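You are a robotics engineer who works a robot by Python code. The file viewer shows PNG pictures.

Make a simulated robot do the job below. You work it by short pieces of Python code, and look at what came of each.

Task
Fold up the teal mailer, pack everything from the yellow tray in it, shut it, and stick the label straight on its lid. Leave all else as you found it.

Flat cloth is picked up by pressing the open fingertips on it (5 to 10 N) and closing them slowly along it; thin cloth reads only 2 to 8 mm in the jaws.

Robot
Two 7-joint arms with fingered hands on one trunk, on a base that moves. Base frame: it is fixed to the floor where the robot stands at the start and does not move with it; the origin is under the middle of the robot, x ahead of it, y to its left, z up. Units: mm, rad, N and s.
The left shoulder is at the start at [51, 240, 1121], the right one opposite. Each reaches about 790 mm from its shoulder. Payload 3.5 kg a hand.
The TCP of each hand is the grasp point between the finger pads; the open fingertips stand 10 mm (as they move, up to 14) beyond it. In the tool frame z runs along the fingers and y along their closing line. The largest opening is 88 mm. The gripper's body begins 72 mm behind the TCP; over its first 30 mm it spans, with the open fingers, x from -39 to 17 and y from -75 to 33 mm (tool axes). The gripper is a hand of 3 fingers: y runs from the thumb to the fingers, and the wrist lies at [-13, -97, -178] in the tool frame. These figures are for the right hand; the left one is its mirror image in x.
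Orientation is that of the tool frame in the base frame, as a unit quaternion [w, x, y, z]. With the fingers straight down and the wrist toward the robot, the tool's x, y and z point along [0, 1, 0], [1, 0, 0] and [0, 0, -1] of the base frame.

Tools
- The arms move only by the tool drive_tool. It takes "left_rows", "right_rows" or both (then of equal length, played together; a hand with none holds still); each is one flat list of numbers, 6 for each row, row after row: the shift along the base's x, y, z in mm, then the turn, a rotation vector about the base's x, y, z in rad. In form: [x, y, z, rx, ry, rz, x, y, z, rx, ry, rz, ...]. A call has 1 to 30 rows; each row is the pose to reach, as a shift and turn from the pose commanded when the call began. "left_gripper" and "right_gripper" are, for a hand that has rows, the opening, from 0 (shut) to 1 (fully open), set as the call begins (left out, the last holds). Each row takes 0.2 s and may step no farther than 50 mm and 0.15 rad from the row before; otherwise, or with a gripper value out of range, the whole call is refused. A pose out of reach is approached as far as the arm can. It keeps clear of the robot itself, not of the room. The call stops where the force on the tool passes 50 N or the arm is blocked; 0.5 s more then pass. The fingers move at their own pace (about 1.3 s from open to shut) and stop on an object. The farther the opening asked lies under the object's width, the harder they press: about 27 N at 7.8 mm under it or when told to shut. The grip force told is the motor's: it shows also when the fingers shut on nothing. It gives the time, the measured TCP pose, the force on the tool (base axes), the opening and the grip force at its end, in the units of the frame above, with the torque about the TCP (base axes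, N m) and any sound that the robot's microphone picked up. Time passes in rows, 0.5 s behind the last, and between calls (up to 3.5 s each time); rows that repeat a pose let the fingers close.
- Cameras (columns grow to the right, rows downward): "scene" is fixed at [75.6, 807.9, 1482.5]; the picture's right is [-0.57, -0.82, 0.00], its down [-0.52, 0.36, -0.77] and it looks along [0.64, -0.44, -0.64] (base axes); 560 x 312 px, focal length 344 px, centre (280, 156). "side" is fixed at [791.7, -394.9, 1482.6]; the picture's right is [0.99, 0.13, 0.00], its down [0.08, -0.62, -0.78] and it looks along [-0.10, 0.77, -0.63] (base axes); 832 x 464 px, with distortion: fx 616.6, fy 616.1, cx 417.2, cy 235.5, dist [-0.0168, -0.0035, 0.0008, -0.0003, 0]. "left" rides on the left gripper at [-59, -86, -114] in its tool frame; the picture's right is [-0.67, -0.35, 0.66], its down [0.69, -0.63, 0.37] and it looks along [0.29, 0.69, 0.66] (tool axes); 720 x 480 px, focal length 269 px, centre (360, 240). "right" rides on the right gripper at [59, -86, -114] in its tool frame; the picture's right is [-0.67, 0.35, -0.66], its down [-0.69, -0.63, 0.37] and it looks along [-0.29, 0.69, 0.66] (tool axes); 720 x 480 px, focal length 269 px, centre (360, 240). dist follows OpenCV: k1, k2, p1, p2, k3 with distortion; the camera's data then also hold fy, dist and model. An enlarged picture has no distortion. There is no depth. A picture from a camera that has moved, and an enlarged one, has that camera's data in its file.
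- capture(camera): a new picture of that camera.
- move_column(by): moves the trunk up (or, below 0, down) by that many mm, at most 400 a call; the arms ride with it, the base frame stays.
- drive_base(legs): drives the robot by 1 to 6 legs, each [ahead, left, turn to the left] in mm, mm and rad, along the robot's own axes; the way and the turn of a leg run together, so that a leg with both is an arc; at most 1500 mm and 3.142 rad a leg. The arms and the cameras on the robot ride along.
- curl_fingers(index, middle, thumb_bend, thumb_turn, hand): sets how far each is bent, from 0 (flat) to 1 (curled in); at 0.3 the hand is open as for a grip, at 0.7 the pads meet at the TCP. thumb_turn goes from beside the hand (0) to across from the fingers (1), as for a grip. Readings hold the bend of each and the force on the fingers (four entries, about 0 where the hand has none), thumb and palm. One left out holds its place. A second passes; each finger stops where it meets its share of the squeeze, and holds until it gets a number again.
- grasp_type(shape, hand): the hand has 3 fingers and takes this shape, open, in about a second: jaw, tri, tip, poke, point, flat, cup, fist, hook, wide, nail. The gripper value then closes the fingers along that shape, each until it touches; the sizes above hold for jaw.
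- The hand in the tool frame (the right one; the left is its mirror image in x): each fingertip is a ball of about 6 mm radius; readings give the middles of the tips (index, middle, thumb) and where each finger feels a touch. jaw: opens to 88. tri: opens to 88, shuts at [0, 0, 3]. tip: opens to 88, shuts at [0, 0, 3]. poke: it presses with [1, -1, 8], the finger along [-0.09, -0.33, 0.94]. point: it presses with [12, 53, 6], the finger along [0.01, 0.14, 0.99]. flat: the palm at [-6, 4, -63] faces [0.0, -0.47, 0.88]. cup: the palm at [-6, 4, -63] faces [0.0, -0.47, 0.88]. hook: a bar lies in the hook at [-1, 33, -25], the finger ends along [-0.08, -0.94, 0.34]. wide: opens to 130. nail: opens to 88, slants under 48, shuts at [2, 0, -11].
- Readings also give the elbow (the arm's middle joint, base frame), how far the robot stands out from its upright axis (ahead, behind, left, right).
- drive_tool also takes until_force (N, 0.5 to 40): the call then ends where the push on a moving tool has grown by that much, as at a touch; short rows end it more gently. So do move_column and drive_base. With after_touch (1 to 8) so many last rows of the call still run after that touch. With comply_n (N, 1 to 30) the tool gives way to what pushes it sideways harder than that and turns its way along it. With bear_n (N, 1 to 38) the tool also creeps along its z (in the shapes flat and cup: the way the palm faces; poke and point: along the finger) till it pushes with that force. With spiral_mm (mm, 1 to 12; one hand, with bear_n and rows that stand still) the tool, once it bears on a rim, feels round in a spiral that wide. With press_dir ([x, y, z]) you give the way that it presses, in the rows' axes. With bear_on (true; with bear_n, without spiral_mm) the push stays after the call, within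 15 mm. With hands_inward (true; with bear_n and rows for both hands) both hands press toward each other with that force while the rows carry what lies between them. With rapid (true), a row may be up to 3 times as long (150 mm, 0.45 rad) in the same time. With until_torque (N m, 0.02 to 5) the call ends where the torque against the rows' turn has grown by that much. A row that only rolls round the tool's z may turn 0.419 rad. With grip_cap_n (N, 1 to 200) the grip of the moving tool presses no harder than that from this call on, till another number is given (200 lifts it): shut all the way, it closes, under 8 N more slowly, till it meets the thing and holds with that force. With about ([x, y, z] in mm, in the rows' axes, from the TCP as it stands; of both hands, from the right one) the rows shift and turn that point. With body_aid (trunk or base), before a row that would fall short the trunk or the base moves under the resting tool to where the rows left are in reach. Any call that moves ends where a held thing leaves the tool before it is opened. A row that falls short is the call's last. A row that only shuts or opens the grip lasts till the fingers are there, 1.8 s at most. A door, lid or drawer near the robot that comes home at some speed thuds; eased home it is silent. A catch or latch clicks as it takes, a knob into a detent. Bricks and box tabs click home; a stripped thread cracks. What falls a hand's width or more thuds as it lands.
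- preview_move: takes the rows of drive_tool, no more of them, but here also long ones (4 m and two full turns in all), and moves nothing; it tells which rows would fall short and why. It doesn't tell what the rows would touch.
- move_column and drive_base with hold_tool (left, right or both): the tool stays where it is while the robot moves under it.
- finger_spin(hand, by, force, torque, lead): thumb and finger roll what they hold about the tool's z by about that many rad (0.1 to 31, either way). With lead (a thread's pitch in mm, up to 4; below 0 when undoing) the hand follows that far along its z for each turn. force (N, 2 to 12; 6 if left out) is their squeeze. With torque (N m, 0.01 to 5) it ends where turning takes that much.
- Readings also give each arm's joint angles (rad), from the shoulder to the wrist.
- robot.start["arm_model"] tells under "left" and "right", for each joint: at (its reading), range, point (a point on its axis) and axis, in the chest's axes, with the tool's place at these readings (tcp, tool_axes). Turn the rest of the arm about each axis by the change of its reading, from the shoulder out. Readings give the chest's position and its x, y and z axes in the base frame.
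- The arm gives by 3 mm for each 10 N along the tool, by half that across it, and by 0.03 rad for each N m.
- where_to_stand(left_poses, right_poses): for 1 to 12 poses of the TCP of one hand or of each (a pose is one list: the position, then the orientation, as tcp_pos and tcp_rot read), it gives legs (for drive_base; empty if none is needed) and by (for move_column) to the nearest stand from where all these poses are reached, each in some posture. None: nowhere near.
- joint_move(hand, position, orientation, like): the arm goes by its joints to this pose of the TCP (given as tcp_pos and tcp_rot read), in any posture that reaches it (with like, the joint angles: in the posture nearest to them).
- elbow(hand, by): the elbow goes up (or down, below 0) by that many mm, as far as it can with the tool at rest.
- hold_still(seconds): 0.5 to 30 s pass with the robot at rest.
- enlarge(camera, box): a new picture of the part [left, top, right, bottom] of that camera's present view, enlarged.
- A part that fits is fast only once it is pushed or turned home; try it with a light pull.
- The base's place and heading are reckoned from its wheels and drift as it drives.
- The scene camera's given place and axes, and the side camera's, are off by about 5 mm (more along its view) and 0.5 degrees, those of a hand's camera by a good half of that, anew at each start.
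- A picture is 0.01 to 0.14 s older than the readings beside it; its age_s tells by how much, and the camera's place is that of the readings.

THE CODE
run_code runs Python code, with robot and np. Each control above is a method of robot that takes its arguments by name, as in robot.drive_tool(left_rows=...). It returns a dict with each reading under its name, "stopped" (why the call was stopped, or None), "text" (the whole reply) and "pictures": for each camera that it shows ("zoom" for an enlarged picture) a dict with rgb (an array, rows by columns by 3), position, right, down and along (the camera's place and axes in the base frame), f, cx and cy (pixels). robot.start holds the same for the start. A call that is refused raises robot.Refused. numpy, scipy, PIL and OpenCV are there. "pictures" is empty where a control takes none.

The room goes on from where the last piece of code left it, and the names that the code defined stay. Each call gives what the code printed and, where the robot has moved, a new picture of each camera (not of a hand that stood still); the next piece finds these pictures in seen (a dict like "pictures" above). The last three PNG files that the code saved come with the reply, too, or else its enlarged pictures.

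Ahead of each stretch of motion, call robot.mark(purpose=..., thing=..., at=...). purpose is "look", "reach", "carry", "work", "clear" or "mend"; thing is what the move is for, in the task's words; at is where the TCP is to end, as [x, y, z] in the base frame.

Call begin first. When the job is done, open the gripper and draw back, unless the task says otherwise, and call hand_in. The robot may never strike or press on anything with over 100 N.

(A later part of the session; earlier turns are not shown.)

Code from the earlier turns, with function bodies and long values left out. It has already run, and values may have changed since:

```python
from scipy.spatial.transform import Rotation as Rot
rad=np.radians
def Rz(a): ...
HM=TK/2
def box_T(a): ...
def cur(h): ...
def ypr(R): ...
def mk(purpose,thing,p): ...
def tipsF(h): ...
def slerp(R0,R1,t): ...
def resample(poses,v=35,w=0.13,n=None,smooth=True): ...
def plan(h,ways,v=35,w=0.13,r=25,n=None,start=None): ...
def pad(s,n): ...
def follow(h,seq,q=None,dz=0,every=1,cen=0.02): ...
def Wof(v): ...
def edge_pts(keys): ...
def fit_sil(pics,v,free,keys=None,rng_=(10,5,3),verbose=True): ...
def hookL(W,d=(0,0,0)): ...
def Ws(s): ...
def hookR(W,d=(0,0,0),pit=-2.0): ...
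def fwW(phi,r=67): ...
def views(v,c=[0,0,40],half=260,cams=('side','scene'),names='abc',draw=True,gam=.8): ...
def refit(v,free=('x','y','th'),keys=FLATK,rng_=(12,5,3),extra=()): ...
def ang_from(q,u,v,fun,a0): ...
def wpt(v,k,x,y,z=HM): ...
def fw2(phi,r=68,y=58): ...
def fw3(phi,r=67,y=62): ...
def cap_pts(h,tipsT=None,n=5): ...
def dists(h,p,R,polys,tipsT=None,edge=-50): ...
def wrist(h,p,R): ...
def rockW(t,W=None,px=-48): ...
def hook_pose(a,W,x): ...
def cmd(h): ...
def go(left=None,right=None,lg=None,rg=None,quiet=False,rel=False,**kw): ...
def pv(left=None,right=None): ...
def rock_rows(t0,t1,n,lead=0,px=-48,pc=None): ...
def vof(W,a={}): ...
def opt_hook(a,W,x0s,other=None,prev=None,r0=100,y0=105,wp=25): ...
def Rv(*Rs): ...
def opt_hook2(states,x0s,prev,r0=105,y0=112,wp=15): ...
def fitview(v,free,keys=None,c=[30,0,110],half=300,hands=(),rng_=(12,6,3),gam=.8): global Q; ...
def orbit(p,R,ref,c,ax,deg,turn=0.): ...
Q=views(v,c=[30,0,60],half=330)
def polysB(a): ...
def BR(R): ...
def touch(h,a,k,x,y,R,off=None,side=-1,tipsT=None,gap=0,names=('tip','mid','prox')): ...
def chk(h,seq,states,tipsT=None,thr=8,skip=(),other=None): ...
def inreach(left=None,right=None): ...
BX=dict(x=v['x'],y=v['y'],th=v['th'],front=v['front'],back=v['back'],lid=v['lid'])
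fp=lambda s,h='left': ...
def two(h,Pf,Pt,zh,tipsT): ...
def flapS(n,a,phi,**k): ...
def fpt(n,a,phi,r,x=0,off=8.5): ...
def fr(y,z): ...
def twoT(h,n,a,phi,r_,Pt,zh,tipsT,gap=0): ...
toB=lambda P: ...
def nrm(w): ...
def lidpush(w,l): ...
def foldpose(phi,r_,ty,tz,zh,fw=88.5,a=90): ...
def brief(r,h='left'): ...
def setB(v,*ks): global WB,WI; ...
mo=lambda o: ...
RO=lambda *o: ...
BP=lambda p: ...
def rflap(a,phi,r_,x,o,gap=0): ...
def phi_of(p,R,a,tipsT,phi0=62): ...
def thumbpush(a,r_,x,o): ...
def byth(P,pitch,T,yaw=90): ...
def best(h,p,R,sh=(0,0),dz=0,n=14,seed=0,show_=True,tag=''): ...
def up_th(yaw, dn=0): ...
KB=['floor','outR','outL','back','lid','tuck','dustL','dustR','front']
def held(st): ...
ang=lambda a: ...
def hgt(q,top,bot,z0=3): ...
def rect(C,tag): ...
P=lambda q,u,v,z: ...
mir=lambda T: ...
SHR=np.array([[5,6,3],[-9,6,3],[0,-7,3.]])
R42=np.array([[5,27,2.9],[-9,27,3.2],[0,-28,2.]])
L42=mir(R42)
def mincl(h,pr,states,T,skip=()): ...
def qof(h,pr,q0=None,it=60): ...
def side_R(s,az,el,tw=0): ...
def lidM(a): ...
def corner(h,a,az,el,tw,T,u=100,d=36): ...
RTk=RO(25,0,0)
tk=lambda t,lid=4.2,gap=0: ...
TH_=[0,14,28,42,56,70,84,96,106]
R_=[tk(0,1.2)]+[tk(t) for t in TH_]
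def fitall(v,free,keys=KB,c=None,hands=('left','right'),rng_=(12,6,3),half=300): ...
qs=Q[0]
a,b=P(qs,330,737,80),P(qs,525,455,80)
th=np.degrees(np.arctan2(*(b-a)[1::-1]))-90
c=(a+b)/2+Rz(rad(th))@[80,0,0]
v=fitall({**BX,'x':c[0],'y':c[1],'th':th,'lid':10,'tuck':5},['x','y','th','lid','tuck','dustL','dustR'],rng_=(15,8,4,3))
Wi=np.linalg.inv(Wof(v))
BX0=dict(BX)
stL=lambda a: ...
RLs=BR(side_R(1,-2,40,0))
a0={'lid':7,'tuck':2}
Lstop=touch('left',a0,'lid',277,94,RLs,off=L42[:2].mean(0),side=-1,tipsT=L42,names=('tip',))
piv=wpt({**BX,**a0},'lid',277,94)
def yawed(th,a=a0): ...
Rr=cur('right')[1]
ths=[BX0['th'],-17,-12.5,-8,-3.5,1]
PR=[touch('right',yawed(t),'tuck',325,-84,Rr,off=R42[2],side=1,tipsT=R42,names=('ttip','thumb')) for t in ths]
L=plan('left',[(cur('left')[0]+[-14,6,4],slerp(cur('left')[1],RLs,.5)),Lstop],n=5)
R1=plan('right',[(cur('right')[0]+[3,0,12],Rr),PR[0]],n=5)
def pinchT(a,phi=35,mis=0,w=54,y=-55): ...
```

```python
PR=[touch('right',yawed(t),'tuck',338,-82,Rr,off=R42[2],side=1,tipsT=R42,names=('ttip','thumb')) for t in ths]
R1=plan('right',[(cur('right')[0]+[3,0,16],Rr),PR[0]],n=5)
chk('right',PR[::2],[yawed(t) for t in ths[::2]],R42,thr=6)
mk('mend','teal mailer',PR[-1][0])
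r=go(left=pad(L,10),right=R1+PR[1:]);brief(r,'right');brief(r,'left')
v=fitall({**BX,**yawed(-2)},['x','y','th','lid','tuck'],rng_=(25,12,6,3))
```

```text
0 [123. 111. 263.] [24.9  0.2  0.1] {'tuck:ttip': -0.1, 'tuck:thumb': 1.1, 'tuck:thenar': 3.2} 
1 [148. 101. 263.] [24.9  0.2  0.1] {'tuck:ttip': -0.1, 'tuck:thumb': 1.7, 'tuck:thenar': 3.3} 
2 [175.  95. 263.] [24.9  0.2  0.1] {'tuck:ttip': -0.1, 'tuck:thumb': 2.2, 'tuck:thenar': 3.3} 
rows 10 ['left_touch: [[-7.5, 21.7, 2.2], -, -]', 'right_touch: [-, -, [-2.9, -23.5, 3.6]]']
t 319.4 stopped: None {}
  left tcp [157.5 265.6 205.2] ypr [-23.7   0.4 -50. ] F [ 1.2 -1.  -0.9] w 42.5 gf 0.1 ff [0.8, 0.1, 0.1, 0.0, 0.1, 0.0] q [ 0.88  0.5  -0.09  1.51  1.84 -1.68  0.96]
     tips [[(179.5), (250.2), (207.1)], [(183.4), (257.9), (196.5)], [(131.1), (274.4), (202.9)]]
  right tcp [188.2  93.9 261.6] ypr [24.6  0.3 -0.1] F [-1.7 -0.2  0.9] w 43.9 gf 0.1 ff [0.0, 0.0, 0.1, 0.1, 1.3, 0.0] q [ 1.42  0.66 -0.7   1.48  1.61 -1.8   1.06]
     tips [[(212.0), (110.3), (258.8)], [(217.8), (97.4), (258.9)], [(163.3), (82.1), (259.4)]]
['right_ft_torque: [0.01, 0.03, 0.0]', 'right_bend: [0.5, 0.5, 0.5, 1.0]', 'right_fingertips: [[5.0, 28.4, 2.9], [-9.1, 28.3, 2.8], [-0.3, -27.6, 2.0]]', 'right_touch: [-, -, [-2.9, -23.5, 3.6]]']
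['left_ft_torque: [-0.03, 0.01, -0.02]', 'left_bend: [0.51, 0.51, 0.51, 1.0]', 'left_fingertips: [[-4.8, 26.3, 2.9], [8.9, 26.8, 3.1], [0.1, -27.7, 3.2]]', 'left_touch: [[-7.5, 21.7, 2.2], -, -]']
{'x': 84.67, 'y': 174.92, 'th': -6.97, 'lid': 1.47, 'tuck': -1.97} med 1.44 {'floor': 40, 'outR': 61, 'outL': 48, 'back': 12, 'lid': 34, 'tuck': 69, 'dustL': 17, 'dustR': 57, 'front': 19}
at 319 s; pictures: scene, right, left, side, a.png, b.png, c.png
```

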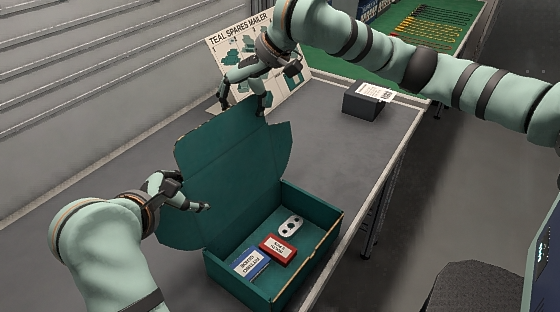

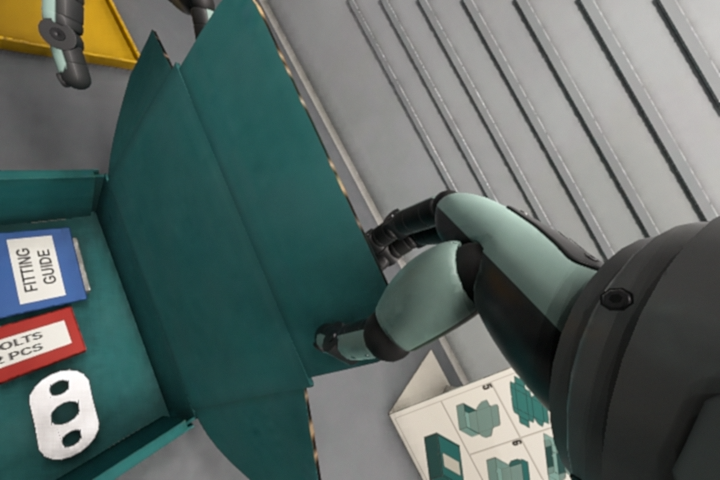

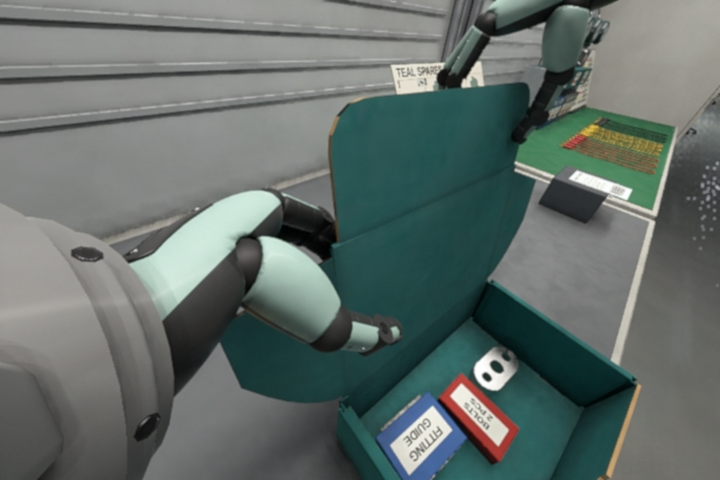

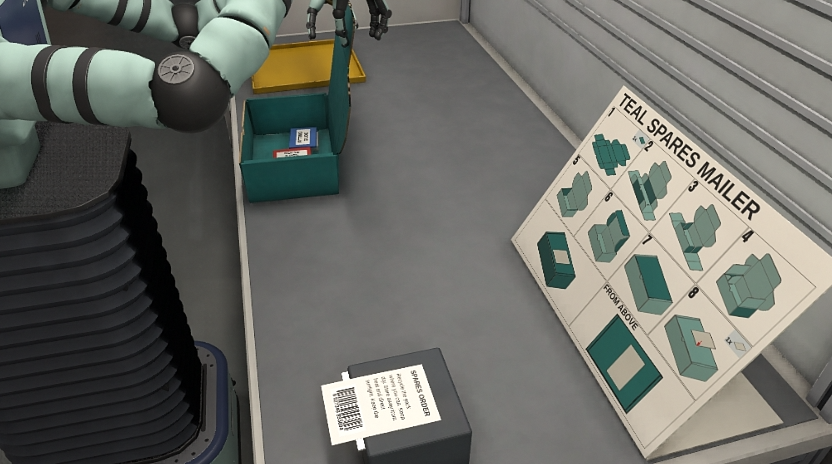

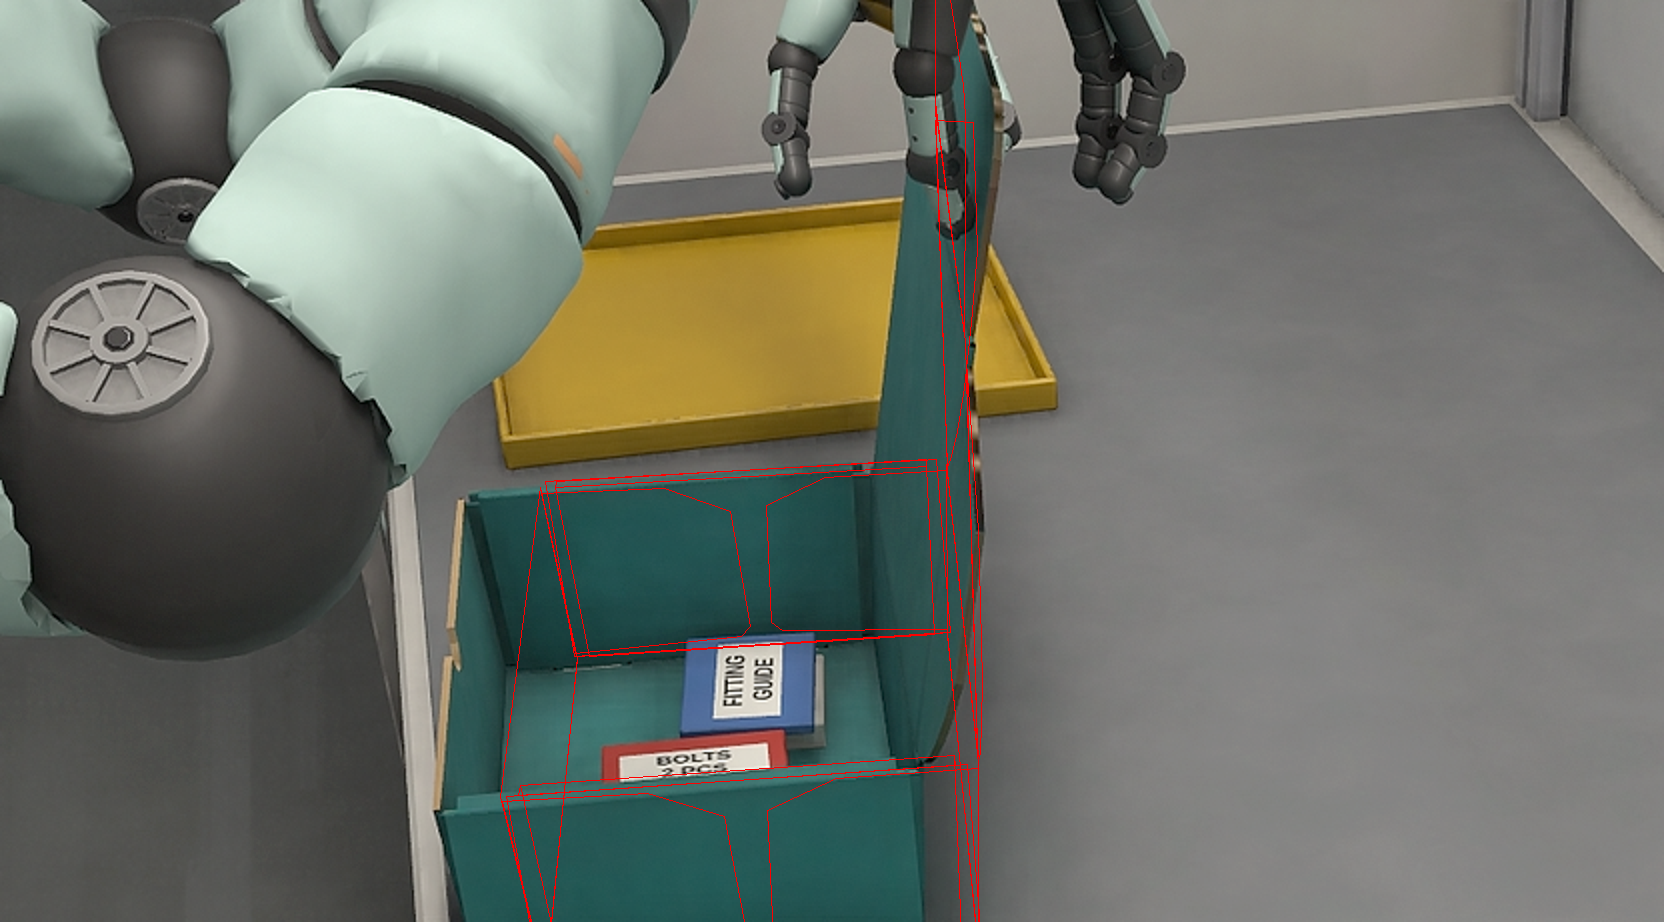

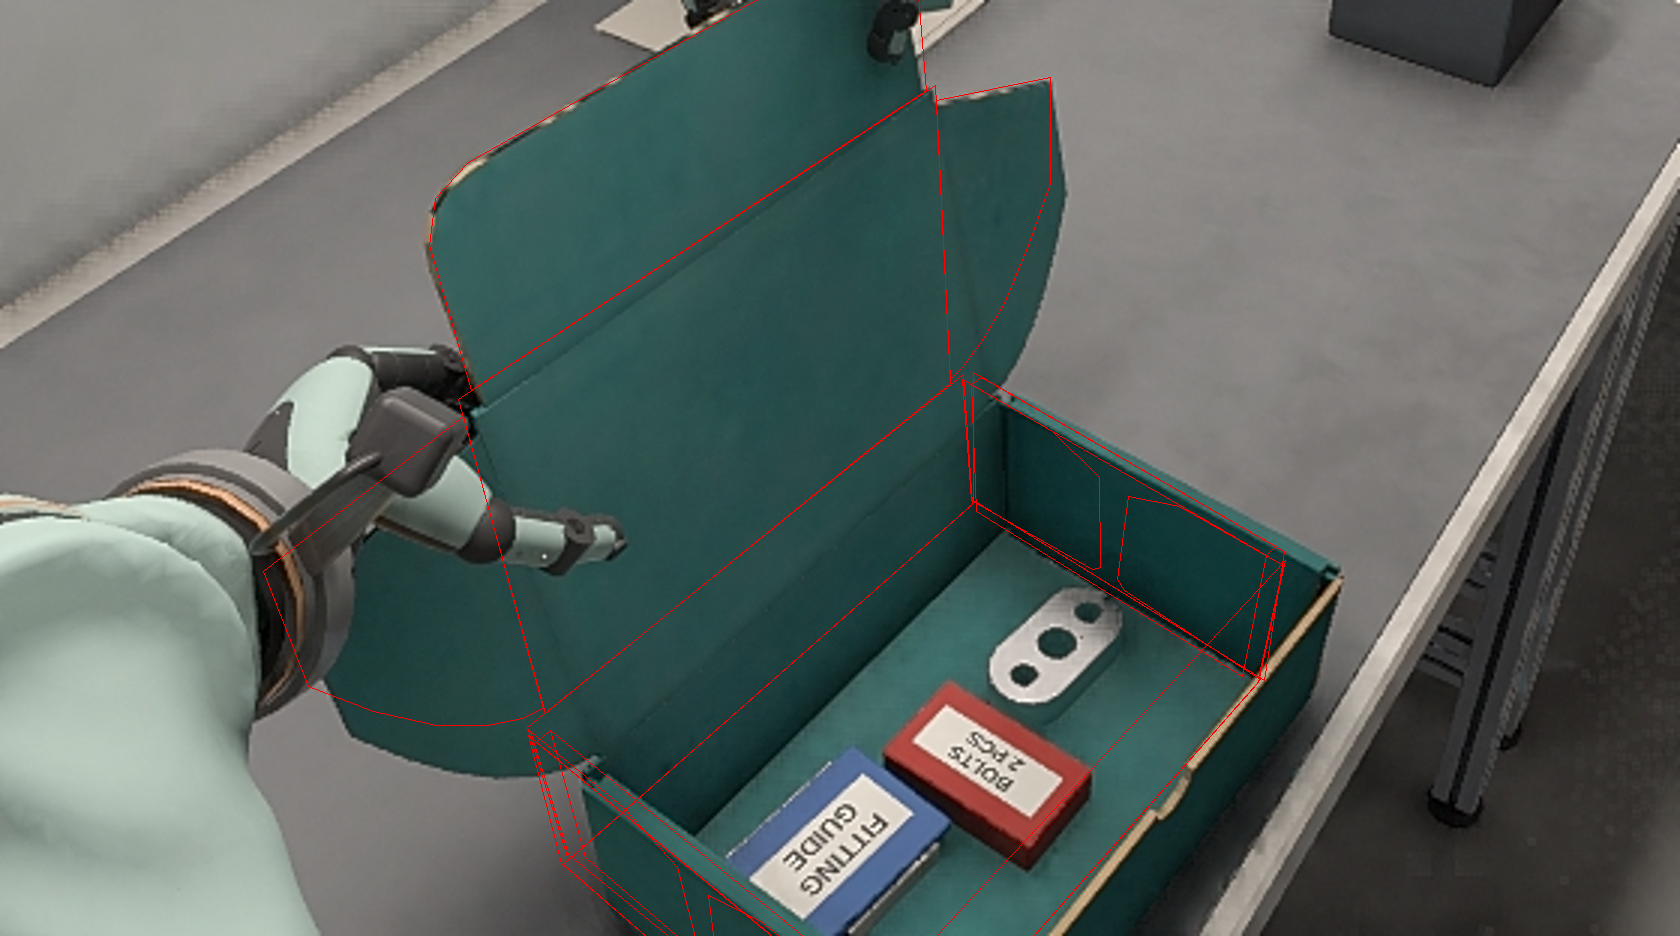

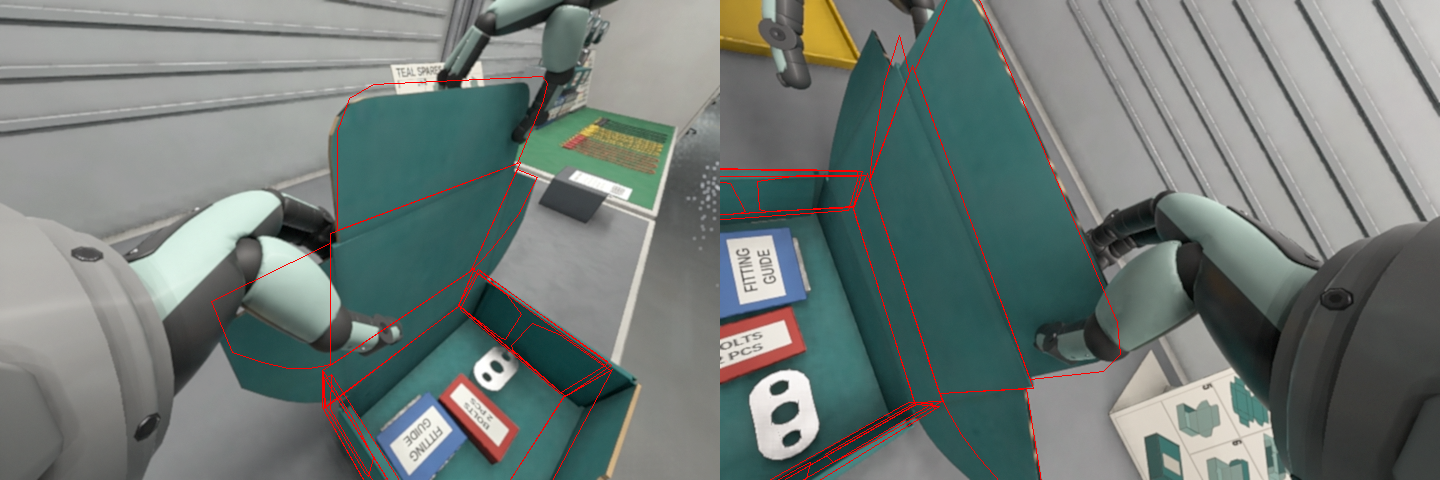

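```python
qs=Q[0];a,b=P(qs,436,810,80),P(qs,461,500,80)
th=np.degrees(np.arctan2(*(b-a)[1::-1]))-90;c=(a+b)/2+Rz(rad(th))@[80,0,0];print(c,th)
v=fitall({**BX,'x':c[0],'y':c[1],'th':th,'lid':-9,'tuck':-4},['x','y','th','lid','tuck','dustL','dustR'],rng_=(15,8,4,3))
setB(v,'lid','tuck','dustL','dustR')
for h in('left','right'):print(h,[toB(t) for t in tipsF(h)])
for phi,y in((45,-70),(58,-82),(70,-88)):
    SS=[{'tuck':t,'lid':-4-.08*t} for t in(0,20,40,60,80,104)]
    PP=[pinchT(a,phi,mis=min(12,a['tuck']*.15),y=y) for a in SS];print(phi,[ypr(p[1]) for p in PP][-1]);chk('right',PP[::5],SS[::5],SHR,thr=12,other=Lstop)
    follow('right',resample([cur('right')]+PP,30,.12),every=4)
```

```text
[ 58.2963 173.3938  80.    ] -4.674094124831356
{'x': 59.67, 'y': 175.51, 'th': -4.49, 'lid': -7.47, 'tuck': 1.38, 'dustL': -14.18, 'dustR': 0.88} med 0.79 {'floor': 43, 'outR': 80, 'outL': 79, 'back': 31, 'lid': 44, 'tuck': 118, 'dustL': 91, 'dustR': 112, 'front': 90}
left [array([113.6,  83.9, 207.1]), array([116.9,  91.9, 196.5]), array([ 63.5, 104.2, 202.9])]
right [array([157. , -53.1, 258.8]), array([163.7, -65.5, 258.9]), array([110.6, -85. , 259.4])]
45 [39.6 80.   9.9]
0 [163.  95. 283.] [-12.1 -10.8  44.5] {'tuck:tip1': -1.6, 'tuck:tip0': -1.6, 'tuck:ttip': -1.6, 'tuck:thumb': 3.2, 'tuck:mid0': 6.0} 
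1 [122.  99. 226.] [39.6 80.   9.9] {'tuck:tip1': -3.1, 'tuck:ttip': -1.7, 'tuck:tip0': -1.1, 'tuck:thumb': 0.8, 'tuck:mid0': 8.2} 
   0 [ 1.46  0.73 -0.79  1.48  1.66 -1.66  1.12] m 1.03 err 0 elb [ -65. -173.  328.]
   4 [ 1.43  0.88 -0.84  1.59  1.72 -1.41  1.43] m 0.92 err 0 elb [ -84. -213.  333.]
   8 [ 1.3   0.98 -0.79  1.78  1.58 -1.19  1.76] m 0.74 err 0 elb [-107. -247.  314.]
   12 [ 0.92  0.82 -0.5   2.08  0.95 -1.16  1.68] m 0.43 err 0 elb [-137. -244.  210.]
   16 [ 0.56  0.55 -0.36  2.15  0.4  -0.76  1.19] m 0.36 err 0 elb [-204. -200.   99.]
   20 [ 0.37  0.39 -0.35  1.96 -0.13  0.01  0.83] m 0.55 err 0 elb [-254. -165.   56.]
58 [52.7 82.5 11.9]
0 [162.  83. 283.] [-16.6 -14.3  57.2] {'tuck:tip1': -1.6, 'tuck:tip0': -1.6, 'tuck:ttip': -1.6, 'tuck:thumb': 3.2, 'tuck:mid0': 6.0} 
1 [121.  86. 226.] [52.7 82.5 11.9] {'tuck:tip1': -3.4, 'tuck:ttip': -1.7, 'tuck:tip0': -0.9, 'tuck:thumb': 1.3, 'tuck:mid0': 8.0} 
   0 [ 1.45  0.73 -0.78  1.49  1.66 -1.66  1.1 ] m 1.03 err 0 elb [ -66. -175.  325.]
   4 [ 1.35  0.88 -0.76  1.59  1.72 -1.37  1.34] m 0.92 err 0 elb [ -89. -220.  315.]
   8 [ 1.16  0.95 -0.64  1.74  1.64 -1.12  1.64] m 0.78 err 0 elb [-117. -253.  280.]
   12 [ 0.87  0.87 -0.45  1.99  1.15 -0.93  1.6 ] m 0.53 err 0 elb [-151. -259.  208.]
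   16 [ 0.57  0.66 -0.32  2.07  0.75 -0.57  1.11] m 0.44 err 0 elb [-202. -229.  120.]
   20 [ 0.48  0.65 -0.45  1.91  0.42  0.14  0.65] m 0.6 err 0 elb [-227. -229.  103.]
   21 [ 0.49  0.65 -0.48  1.84  0.33  0.32  0.56] m 0.67 err 0 elb [-226. -227.  103.]
70 [64.9 85.1 13.2]
0 [162.  77. 282.] [-24.7 -21.6  68.6] {'tuck:tip1': -1.6, 'tuck:tip0': -1.6, 'tuck:ttip': -1.6, 'tuck:thumb': 3.2, 'tuck:mid0': 6.0} 
1 [121.  80. 226.] [64.9 85.1 13.2] {'tuck:tip1': -3.5, 'tuck:ttip': -1.7, 'tuck:tip0': -0.8, 'tuck:thumb': 1.8, 'tuck:mid0': 7.6} 
   0 [ 1.44  0.73 -0.77  1.49  1.66 -1.65  1.09] m 1.03 err 0 elb [ -66. -175.  324.]
   4 [ 1.32  0.87 -0.72  1.58  1.72 -1.35  1.27] m 0.93 err 0 elb [ -91. -221.  306.]
   8 [ 1.08  0.89 -0.54  1.71  1.66 -1.12  1.49] m 0.81 err 0 elb [-119. -247.  257.]
   12 [ 0.84  0.84 -0.39  1.87  1.4  -0.88  1.57] m 0.64 err 0 elb [-153. -254.  199.]
   16 [ 0.63  0.73 -0.32  1.97  1.14 -0.52  1.08] m 0.54 err 0 elb [-192. -244.  141.]
   20 [ 0.67  0.92 -0.67  1.89  0.95  0.28  0.58] m 0.63 err 0 elb [-198. -278.  175.]
   23 [ 0.72  0.88 -0.81  1.69  0.53  0.73  0.46] m 0.82 err 0 elb [-185. -266.  172.]
at 319 s; pictures: a.png, b.png, c.png
```

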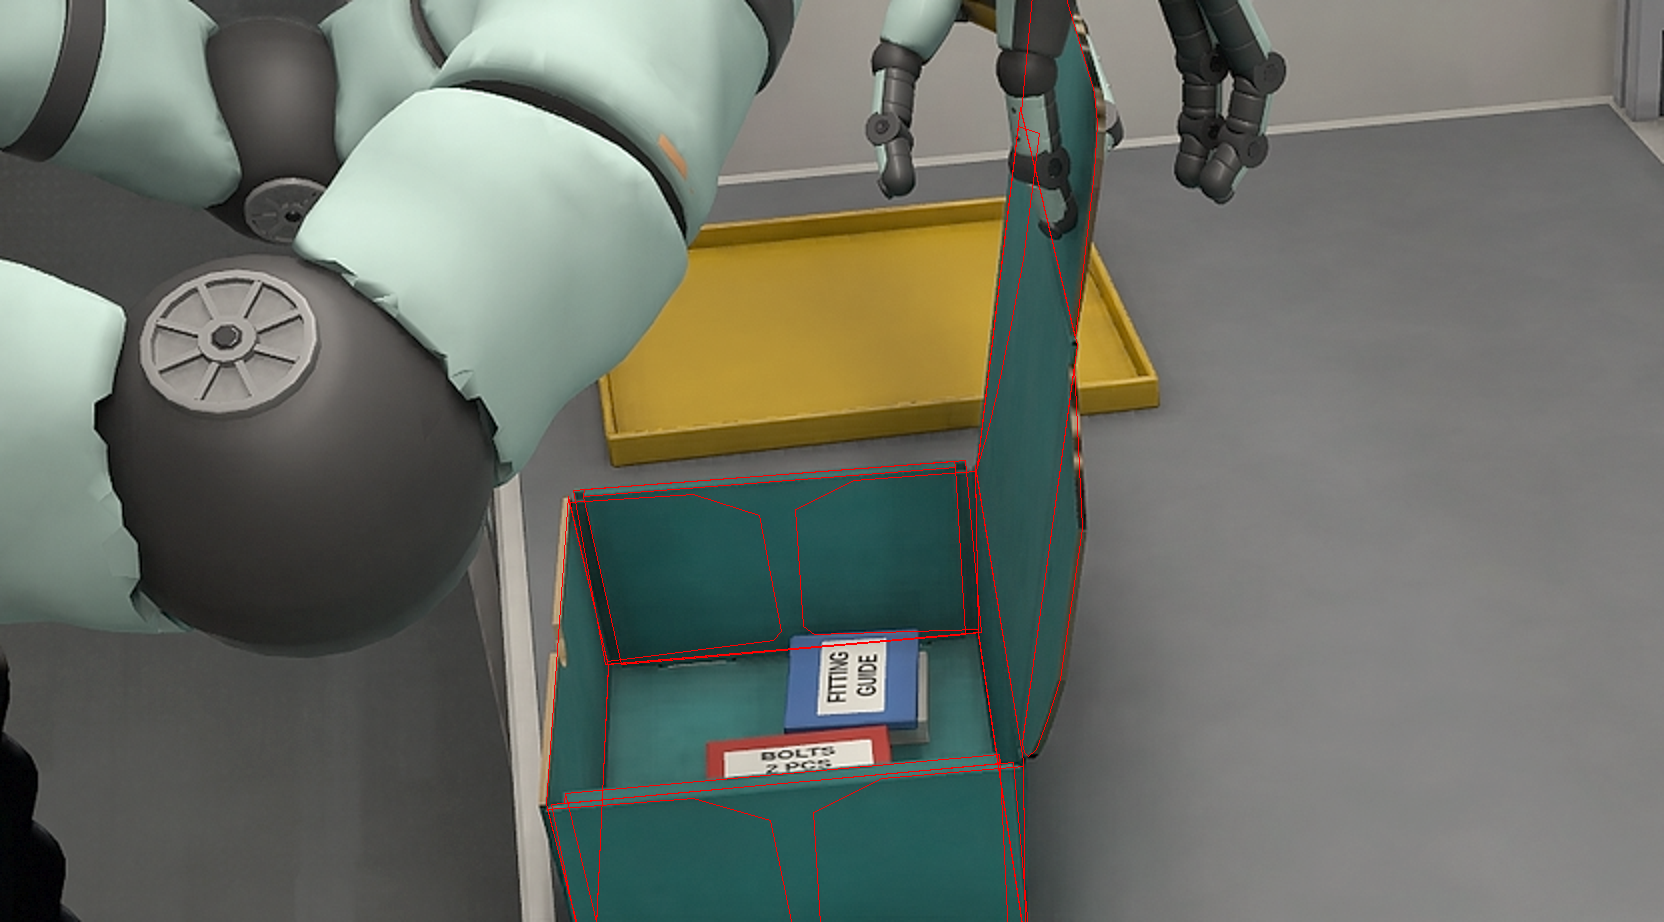

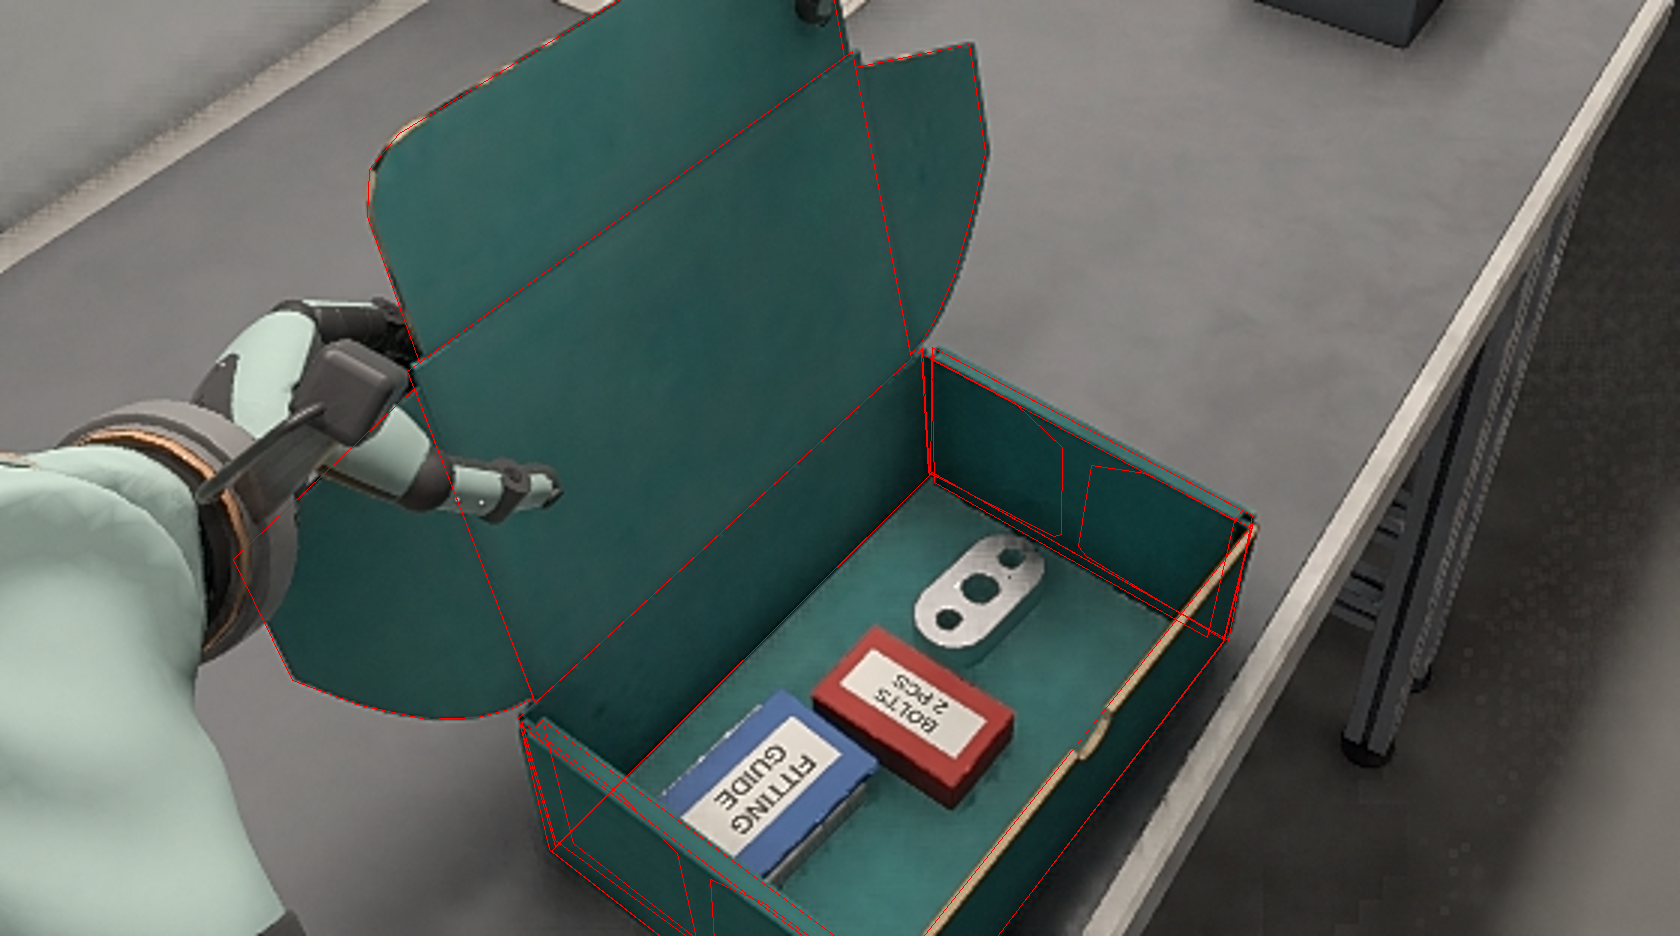

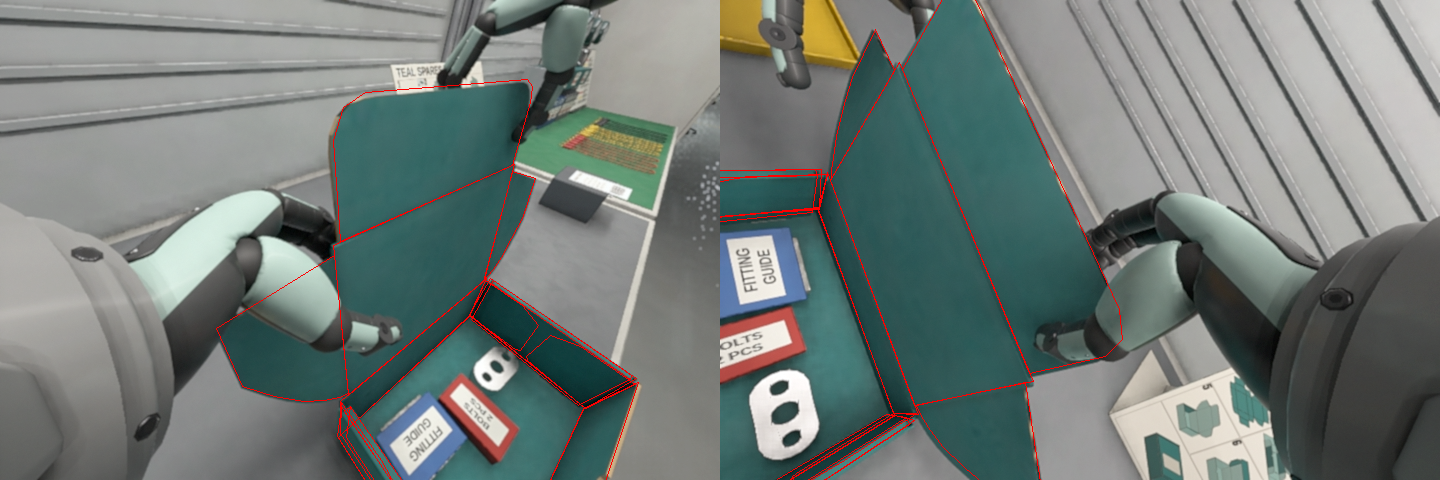

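```python
BX.update(lid=0,tuck=1.5)
G0=pinchT({},48,mis=0,w=52,y=-70)
R_=plan('right',[(cur('right')[0]+[-18,0,16],slerp(cur('right')[1],G0[1],.35)),G0],v=25,w=.13)
CA=(-15,30,0)
def corner(h,a,az,el,tw,T,u=100,d=46):
    s,n=(1,'L') if h=='left' else (-1,'R');R=lidM(a)[:3,:3]@lidM({'lid':3})[:3,:3].T@BR(side_R(s,az,el,tw))
    return touch(h,a,'dust'+n,155+u,s*(110+d),R,off=T[2],side=-1,tipsT=T,names=('ttip','thumb'))
c0=corner('left',{'lid':0},0,35,0,L42);wL=(c0[0]+BR(np.eye(3))@[42,6,6],c0[1]);p0,R0=cur('left')
up1=(p0-R0[:,2]*70+[10,0,12],slerp(R0,wL[1],.3));up2=(wL[0]-wL[1][:,2]*60+[-15,0,25],wL[1])
L=plan('left',[up1,up2,wL],v=28,r=30);n=max(len(L),len(R_));print(len(L),len(R_),toB(wL[0]))
R_=plan('right',[(cur('right')[0]+[-18,0,16],slerp(cur('right')[1],G0[1],.35)),G0],n=n)
chk('left',L,[{'lid':-7}]+[{'lid':0}]*30,L42,thr=14);chk('left',[wL],[{'lid':-14,'tuck':100}],L42,thr=25);print();chk('right',R_,[{'lid':-5}]*3+[{}]*30,R42,thr=10)
follow('left',L,every=4);inreach(L,R_)
```

```text
9 8 [192.  156.6 182.5]
0 [167. 281. 223.] [-21.7   0.  -50.5] {'lid:tip0': 5.7, 'tuck:tip0': 5.7, 'dustL:tip1': 10.1, 'lid:tip1': 10.2, 'dustL:tip0': 10.6} 
1 [177. 296. 240.] [-19.6  -0.4 -51. ] {} 
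2 [189. 312. 254.] [-16.8  -1.  -51.7] {} 
3 [207. 329. 256.] [-12.4  -1.9 -52.6] {} 
4 [227. 344. 250.] [ -7.5  -3.2 -53.6] {} 
5 [246. 356. 241.] [ -2.5  -4.6 -54.5] {} 
6 [257. 348. 221.] [ -0.3  -5.2 -54.9] {} 
7 [260. 332. 202.] [ -0.2  -5.2 -54.9] {} 
8 [263. 317. 183.] [ -0.2  -5.2 -54.9] {} 
0 [263. 317. 183.] [ -0.2  -5.2 -54.9] {'dustL:thumb': 15.4, 'dustL:ttip': 16.2} 

0 [183.  94. 267.] [21.5  1.3  5.2] {'tuck:ttip': -3.0, 'tuck:thumb': 3.9, 'tuck:thenar': 9.6} 
1 [177.  94. 272.] [18.5  1.9 10.6] {'tuck:ttip': 3.9} 
2 [172.  94. 275.] [15.5  2.3 16. ] {'tuck:ttip': 9.9} 
3 [167.  94. 277.] [12.4  2.4 21.4] {'tuck:ttip': -1.8, 'tuck:thumb': 3.5} 
4 [163.  95. 279.] [ 9.1  2.2 26.8] {'tuck:ttip': 2.9, 'tuck:thumb': 8.1} 
5 [159.  95. 280.] [ 5.7  1.6 32.2] {'tuck:ttip': 7.2} 
6 [155.  96. 281.] [ 2.   0.6 37.5] {} 
7 [151.  96. 282.] [-2.2 -1.  42.8] {} 
8 [148.  97. 283.] [-6.9 -3.3 48. ] {} 
   0 [ 0.93  0.57 -0.12  1.45  1.89 -1.63  0.95] m 0.97 err 0 elb [-106.  525.  181.]
   4 [ 1.03  0.62 -0.04  1.22  1.84 -1.62  0.96] m 1.02 err 0 elb [-92. 531. 213.]
   8 [ 1.01  0.45  0.01  1.08  1.6  -1.46  0.83] m 0.85 err 0 elb [-88. 489. 187.]
preview 9 ['every row is in reach']
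at 319 s; pictures: scene, side
```

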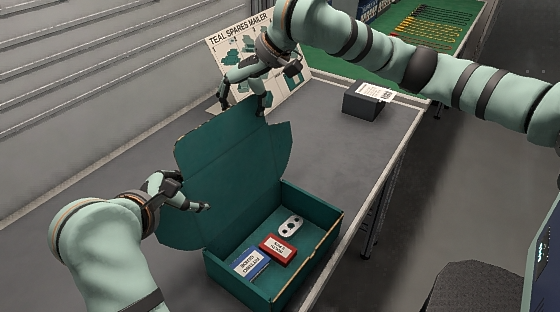

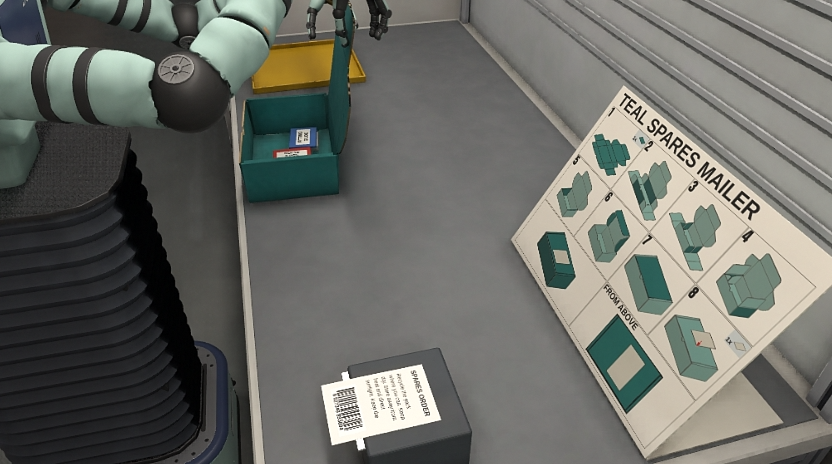

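```python
mk('reach','tuck flap of the teal mailer',G0[0])
r=go(left=L,right=R_)
v=fitall({**BX,'lid':-2},['x','y','th','lid','tuck','dustL','dustR'],rng_=(12,6,3))
setB(v,'lid','tuck','dustL','dustR')
for h in('left','right'):print(h,[toB(t) for t in tipsF(h)])
```

```text
rows 9 []
t 321.8 stopped: None {}
  left tcp [263.6 316.5 183.1] ypr [  0.3  -5.9 -54.8] F [0.  0.6 1.4] w 41.8 gf 0.1 ff [0.0, 0.0, 0.0, 0.0, 0.1, 0.0] q [ 1.    0.48 -0.03  1.11  1.62 -1.44  0.86]
     tips [[(290.3), (308.3), (183.6)], [(289.9), (317.1), (172.4)], [(235.7), (316.2), (182.8)]]
  right tcp [148.5  97.4 283.7] ypr [-7.3 -3.4 47.9] F [-0.7 -0.1 -0.7] w 43.4 gf 0.0 ff [0.0, 0.0, 0.0, 0.2, 0.0, 0.0] q [ 1.08  0.8  -0.46  1.86  1.5  -1.44  1.79]
     tips [[(177.3), (100.5), (284.3)], [(176.0), (91.1), (273.9)], [(119.8), (101.5), (283.6)]]
{'x': 59.37, 'y': 174.99, 'th': -4.33, 'lid': -2.13, 'tuck': 1.2, 'dustL': -13.68, 'dustR': 1.21} med 0.88 {'floor': 50, 'outR': 71, 'outL': 70, 'back': 40, 'lid': 74, 'tuck': 92, 'dustL': 82, 'dustR': 94, 'front': 67}
left [array([220.2, 150.3, 183.6]), array([219.1, 159.1, 172.4]), array([165.1, 154.1, 182.8])]
right [array([123.2, -65.3, 284.3]), array([122.6, -74.9, 273.9]), array([ 65.8, -68.7, 283.6])]
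at 322 s; pictures: scene, right, left, side, a.png, b.png, c.png
```

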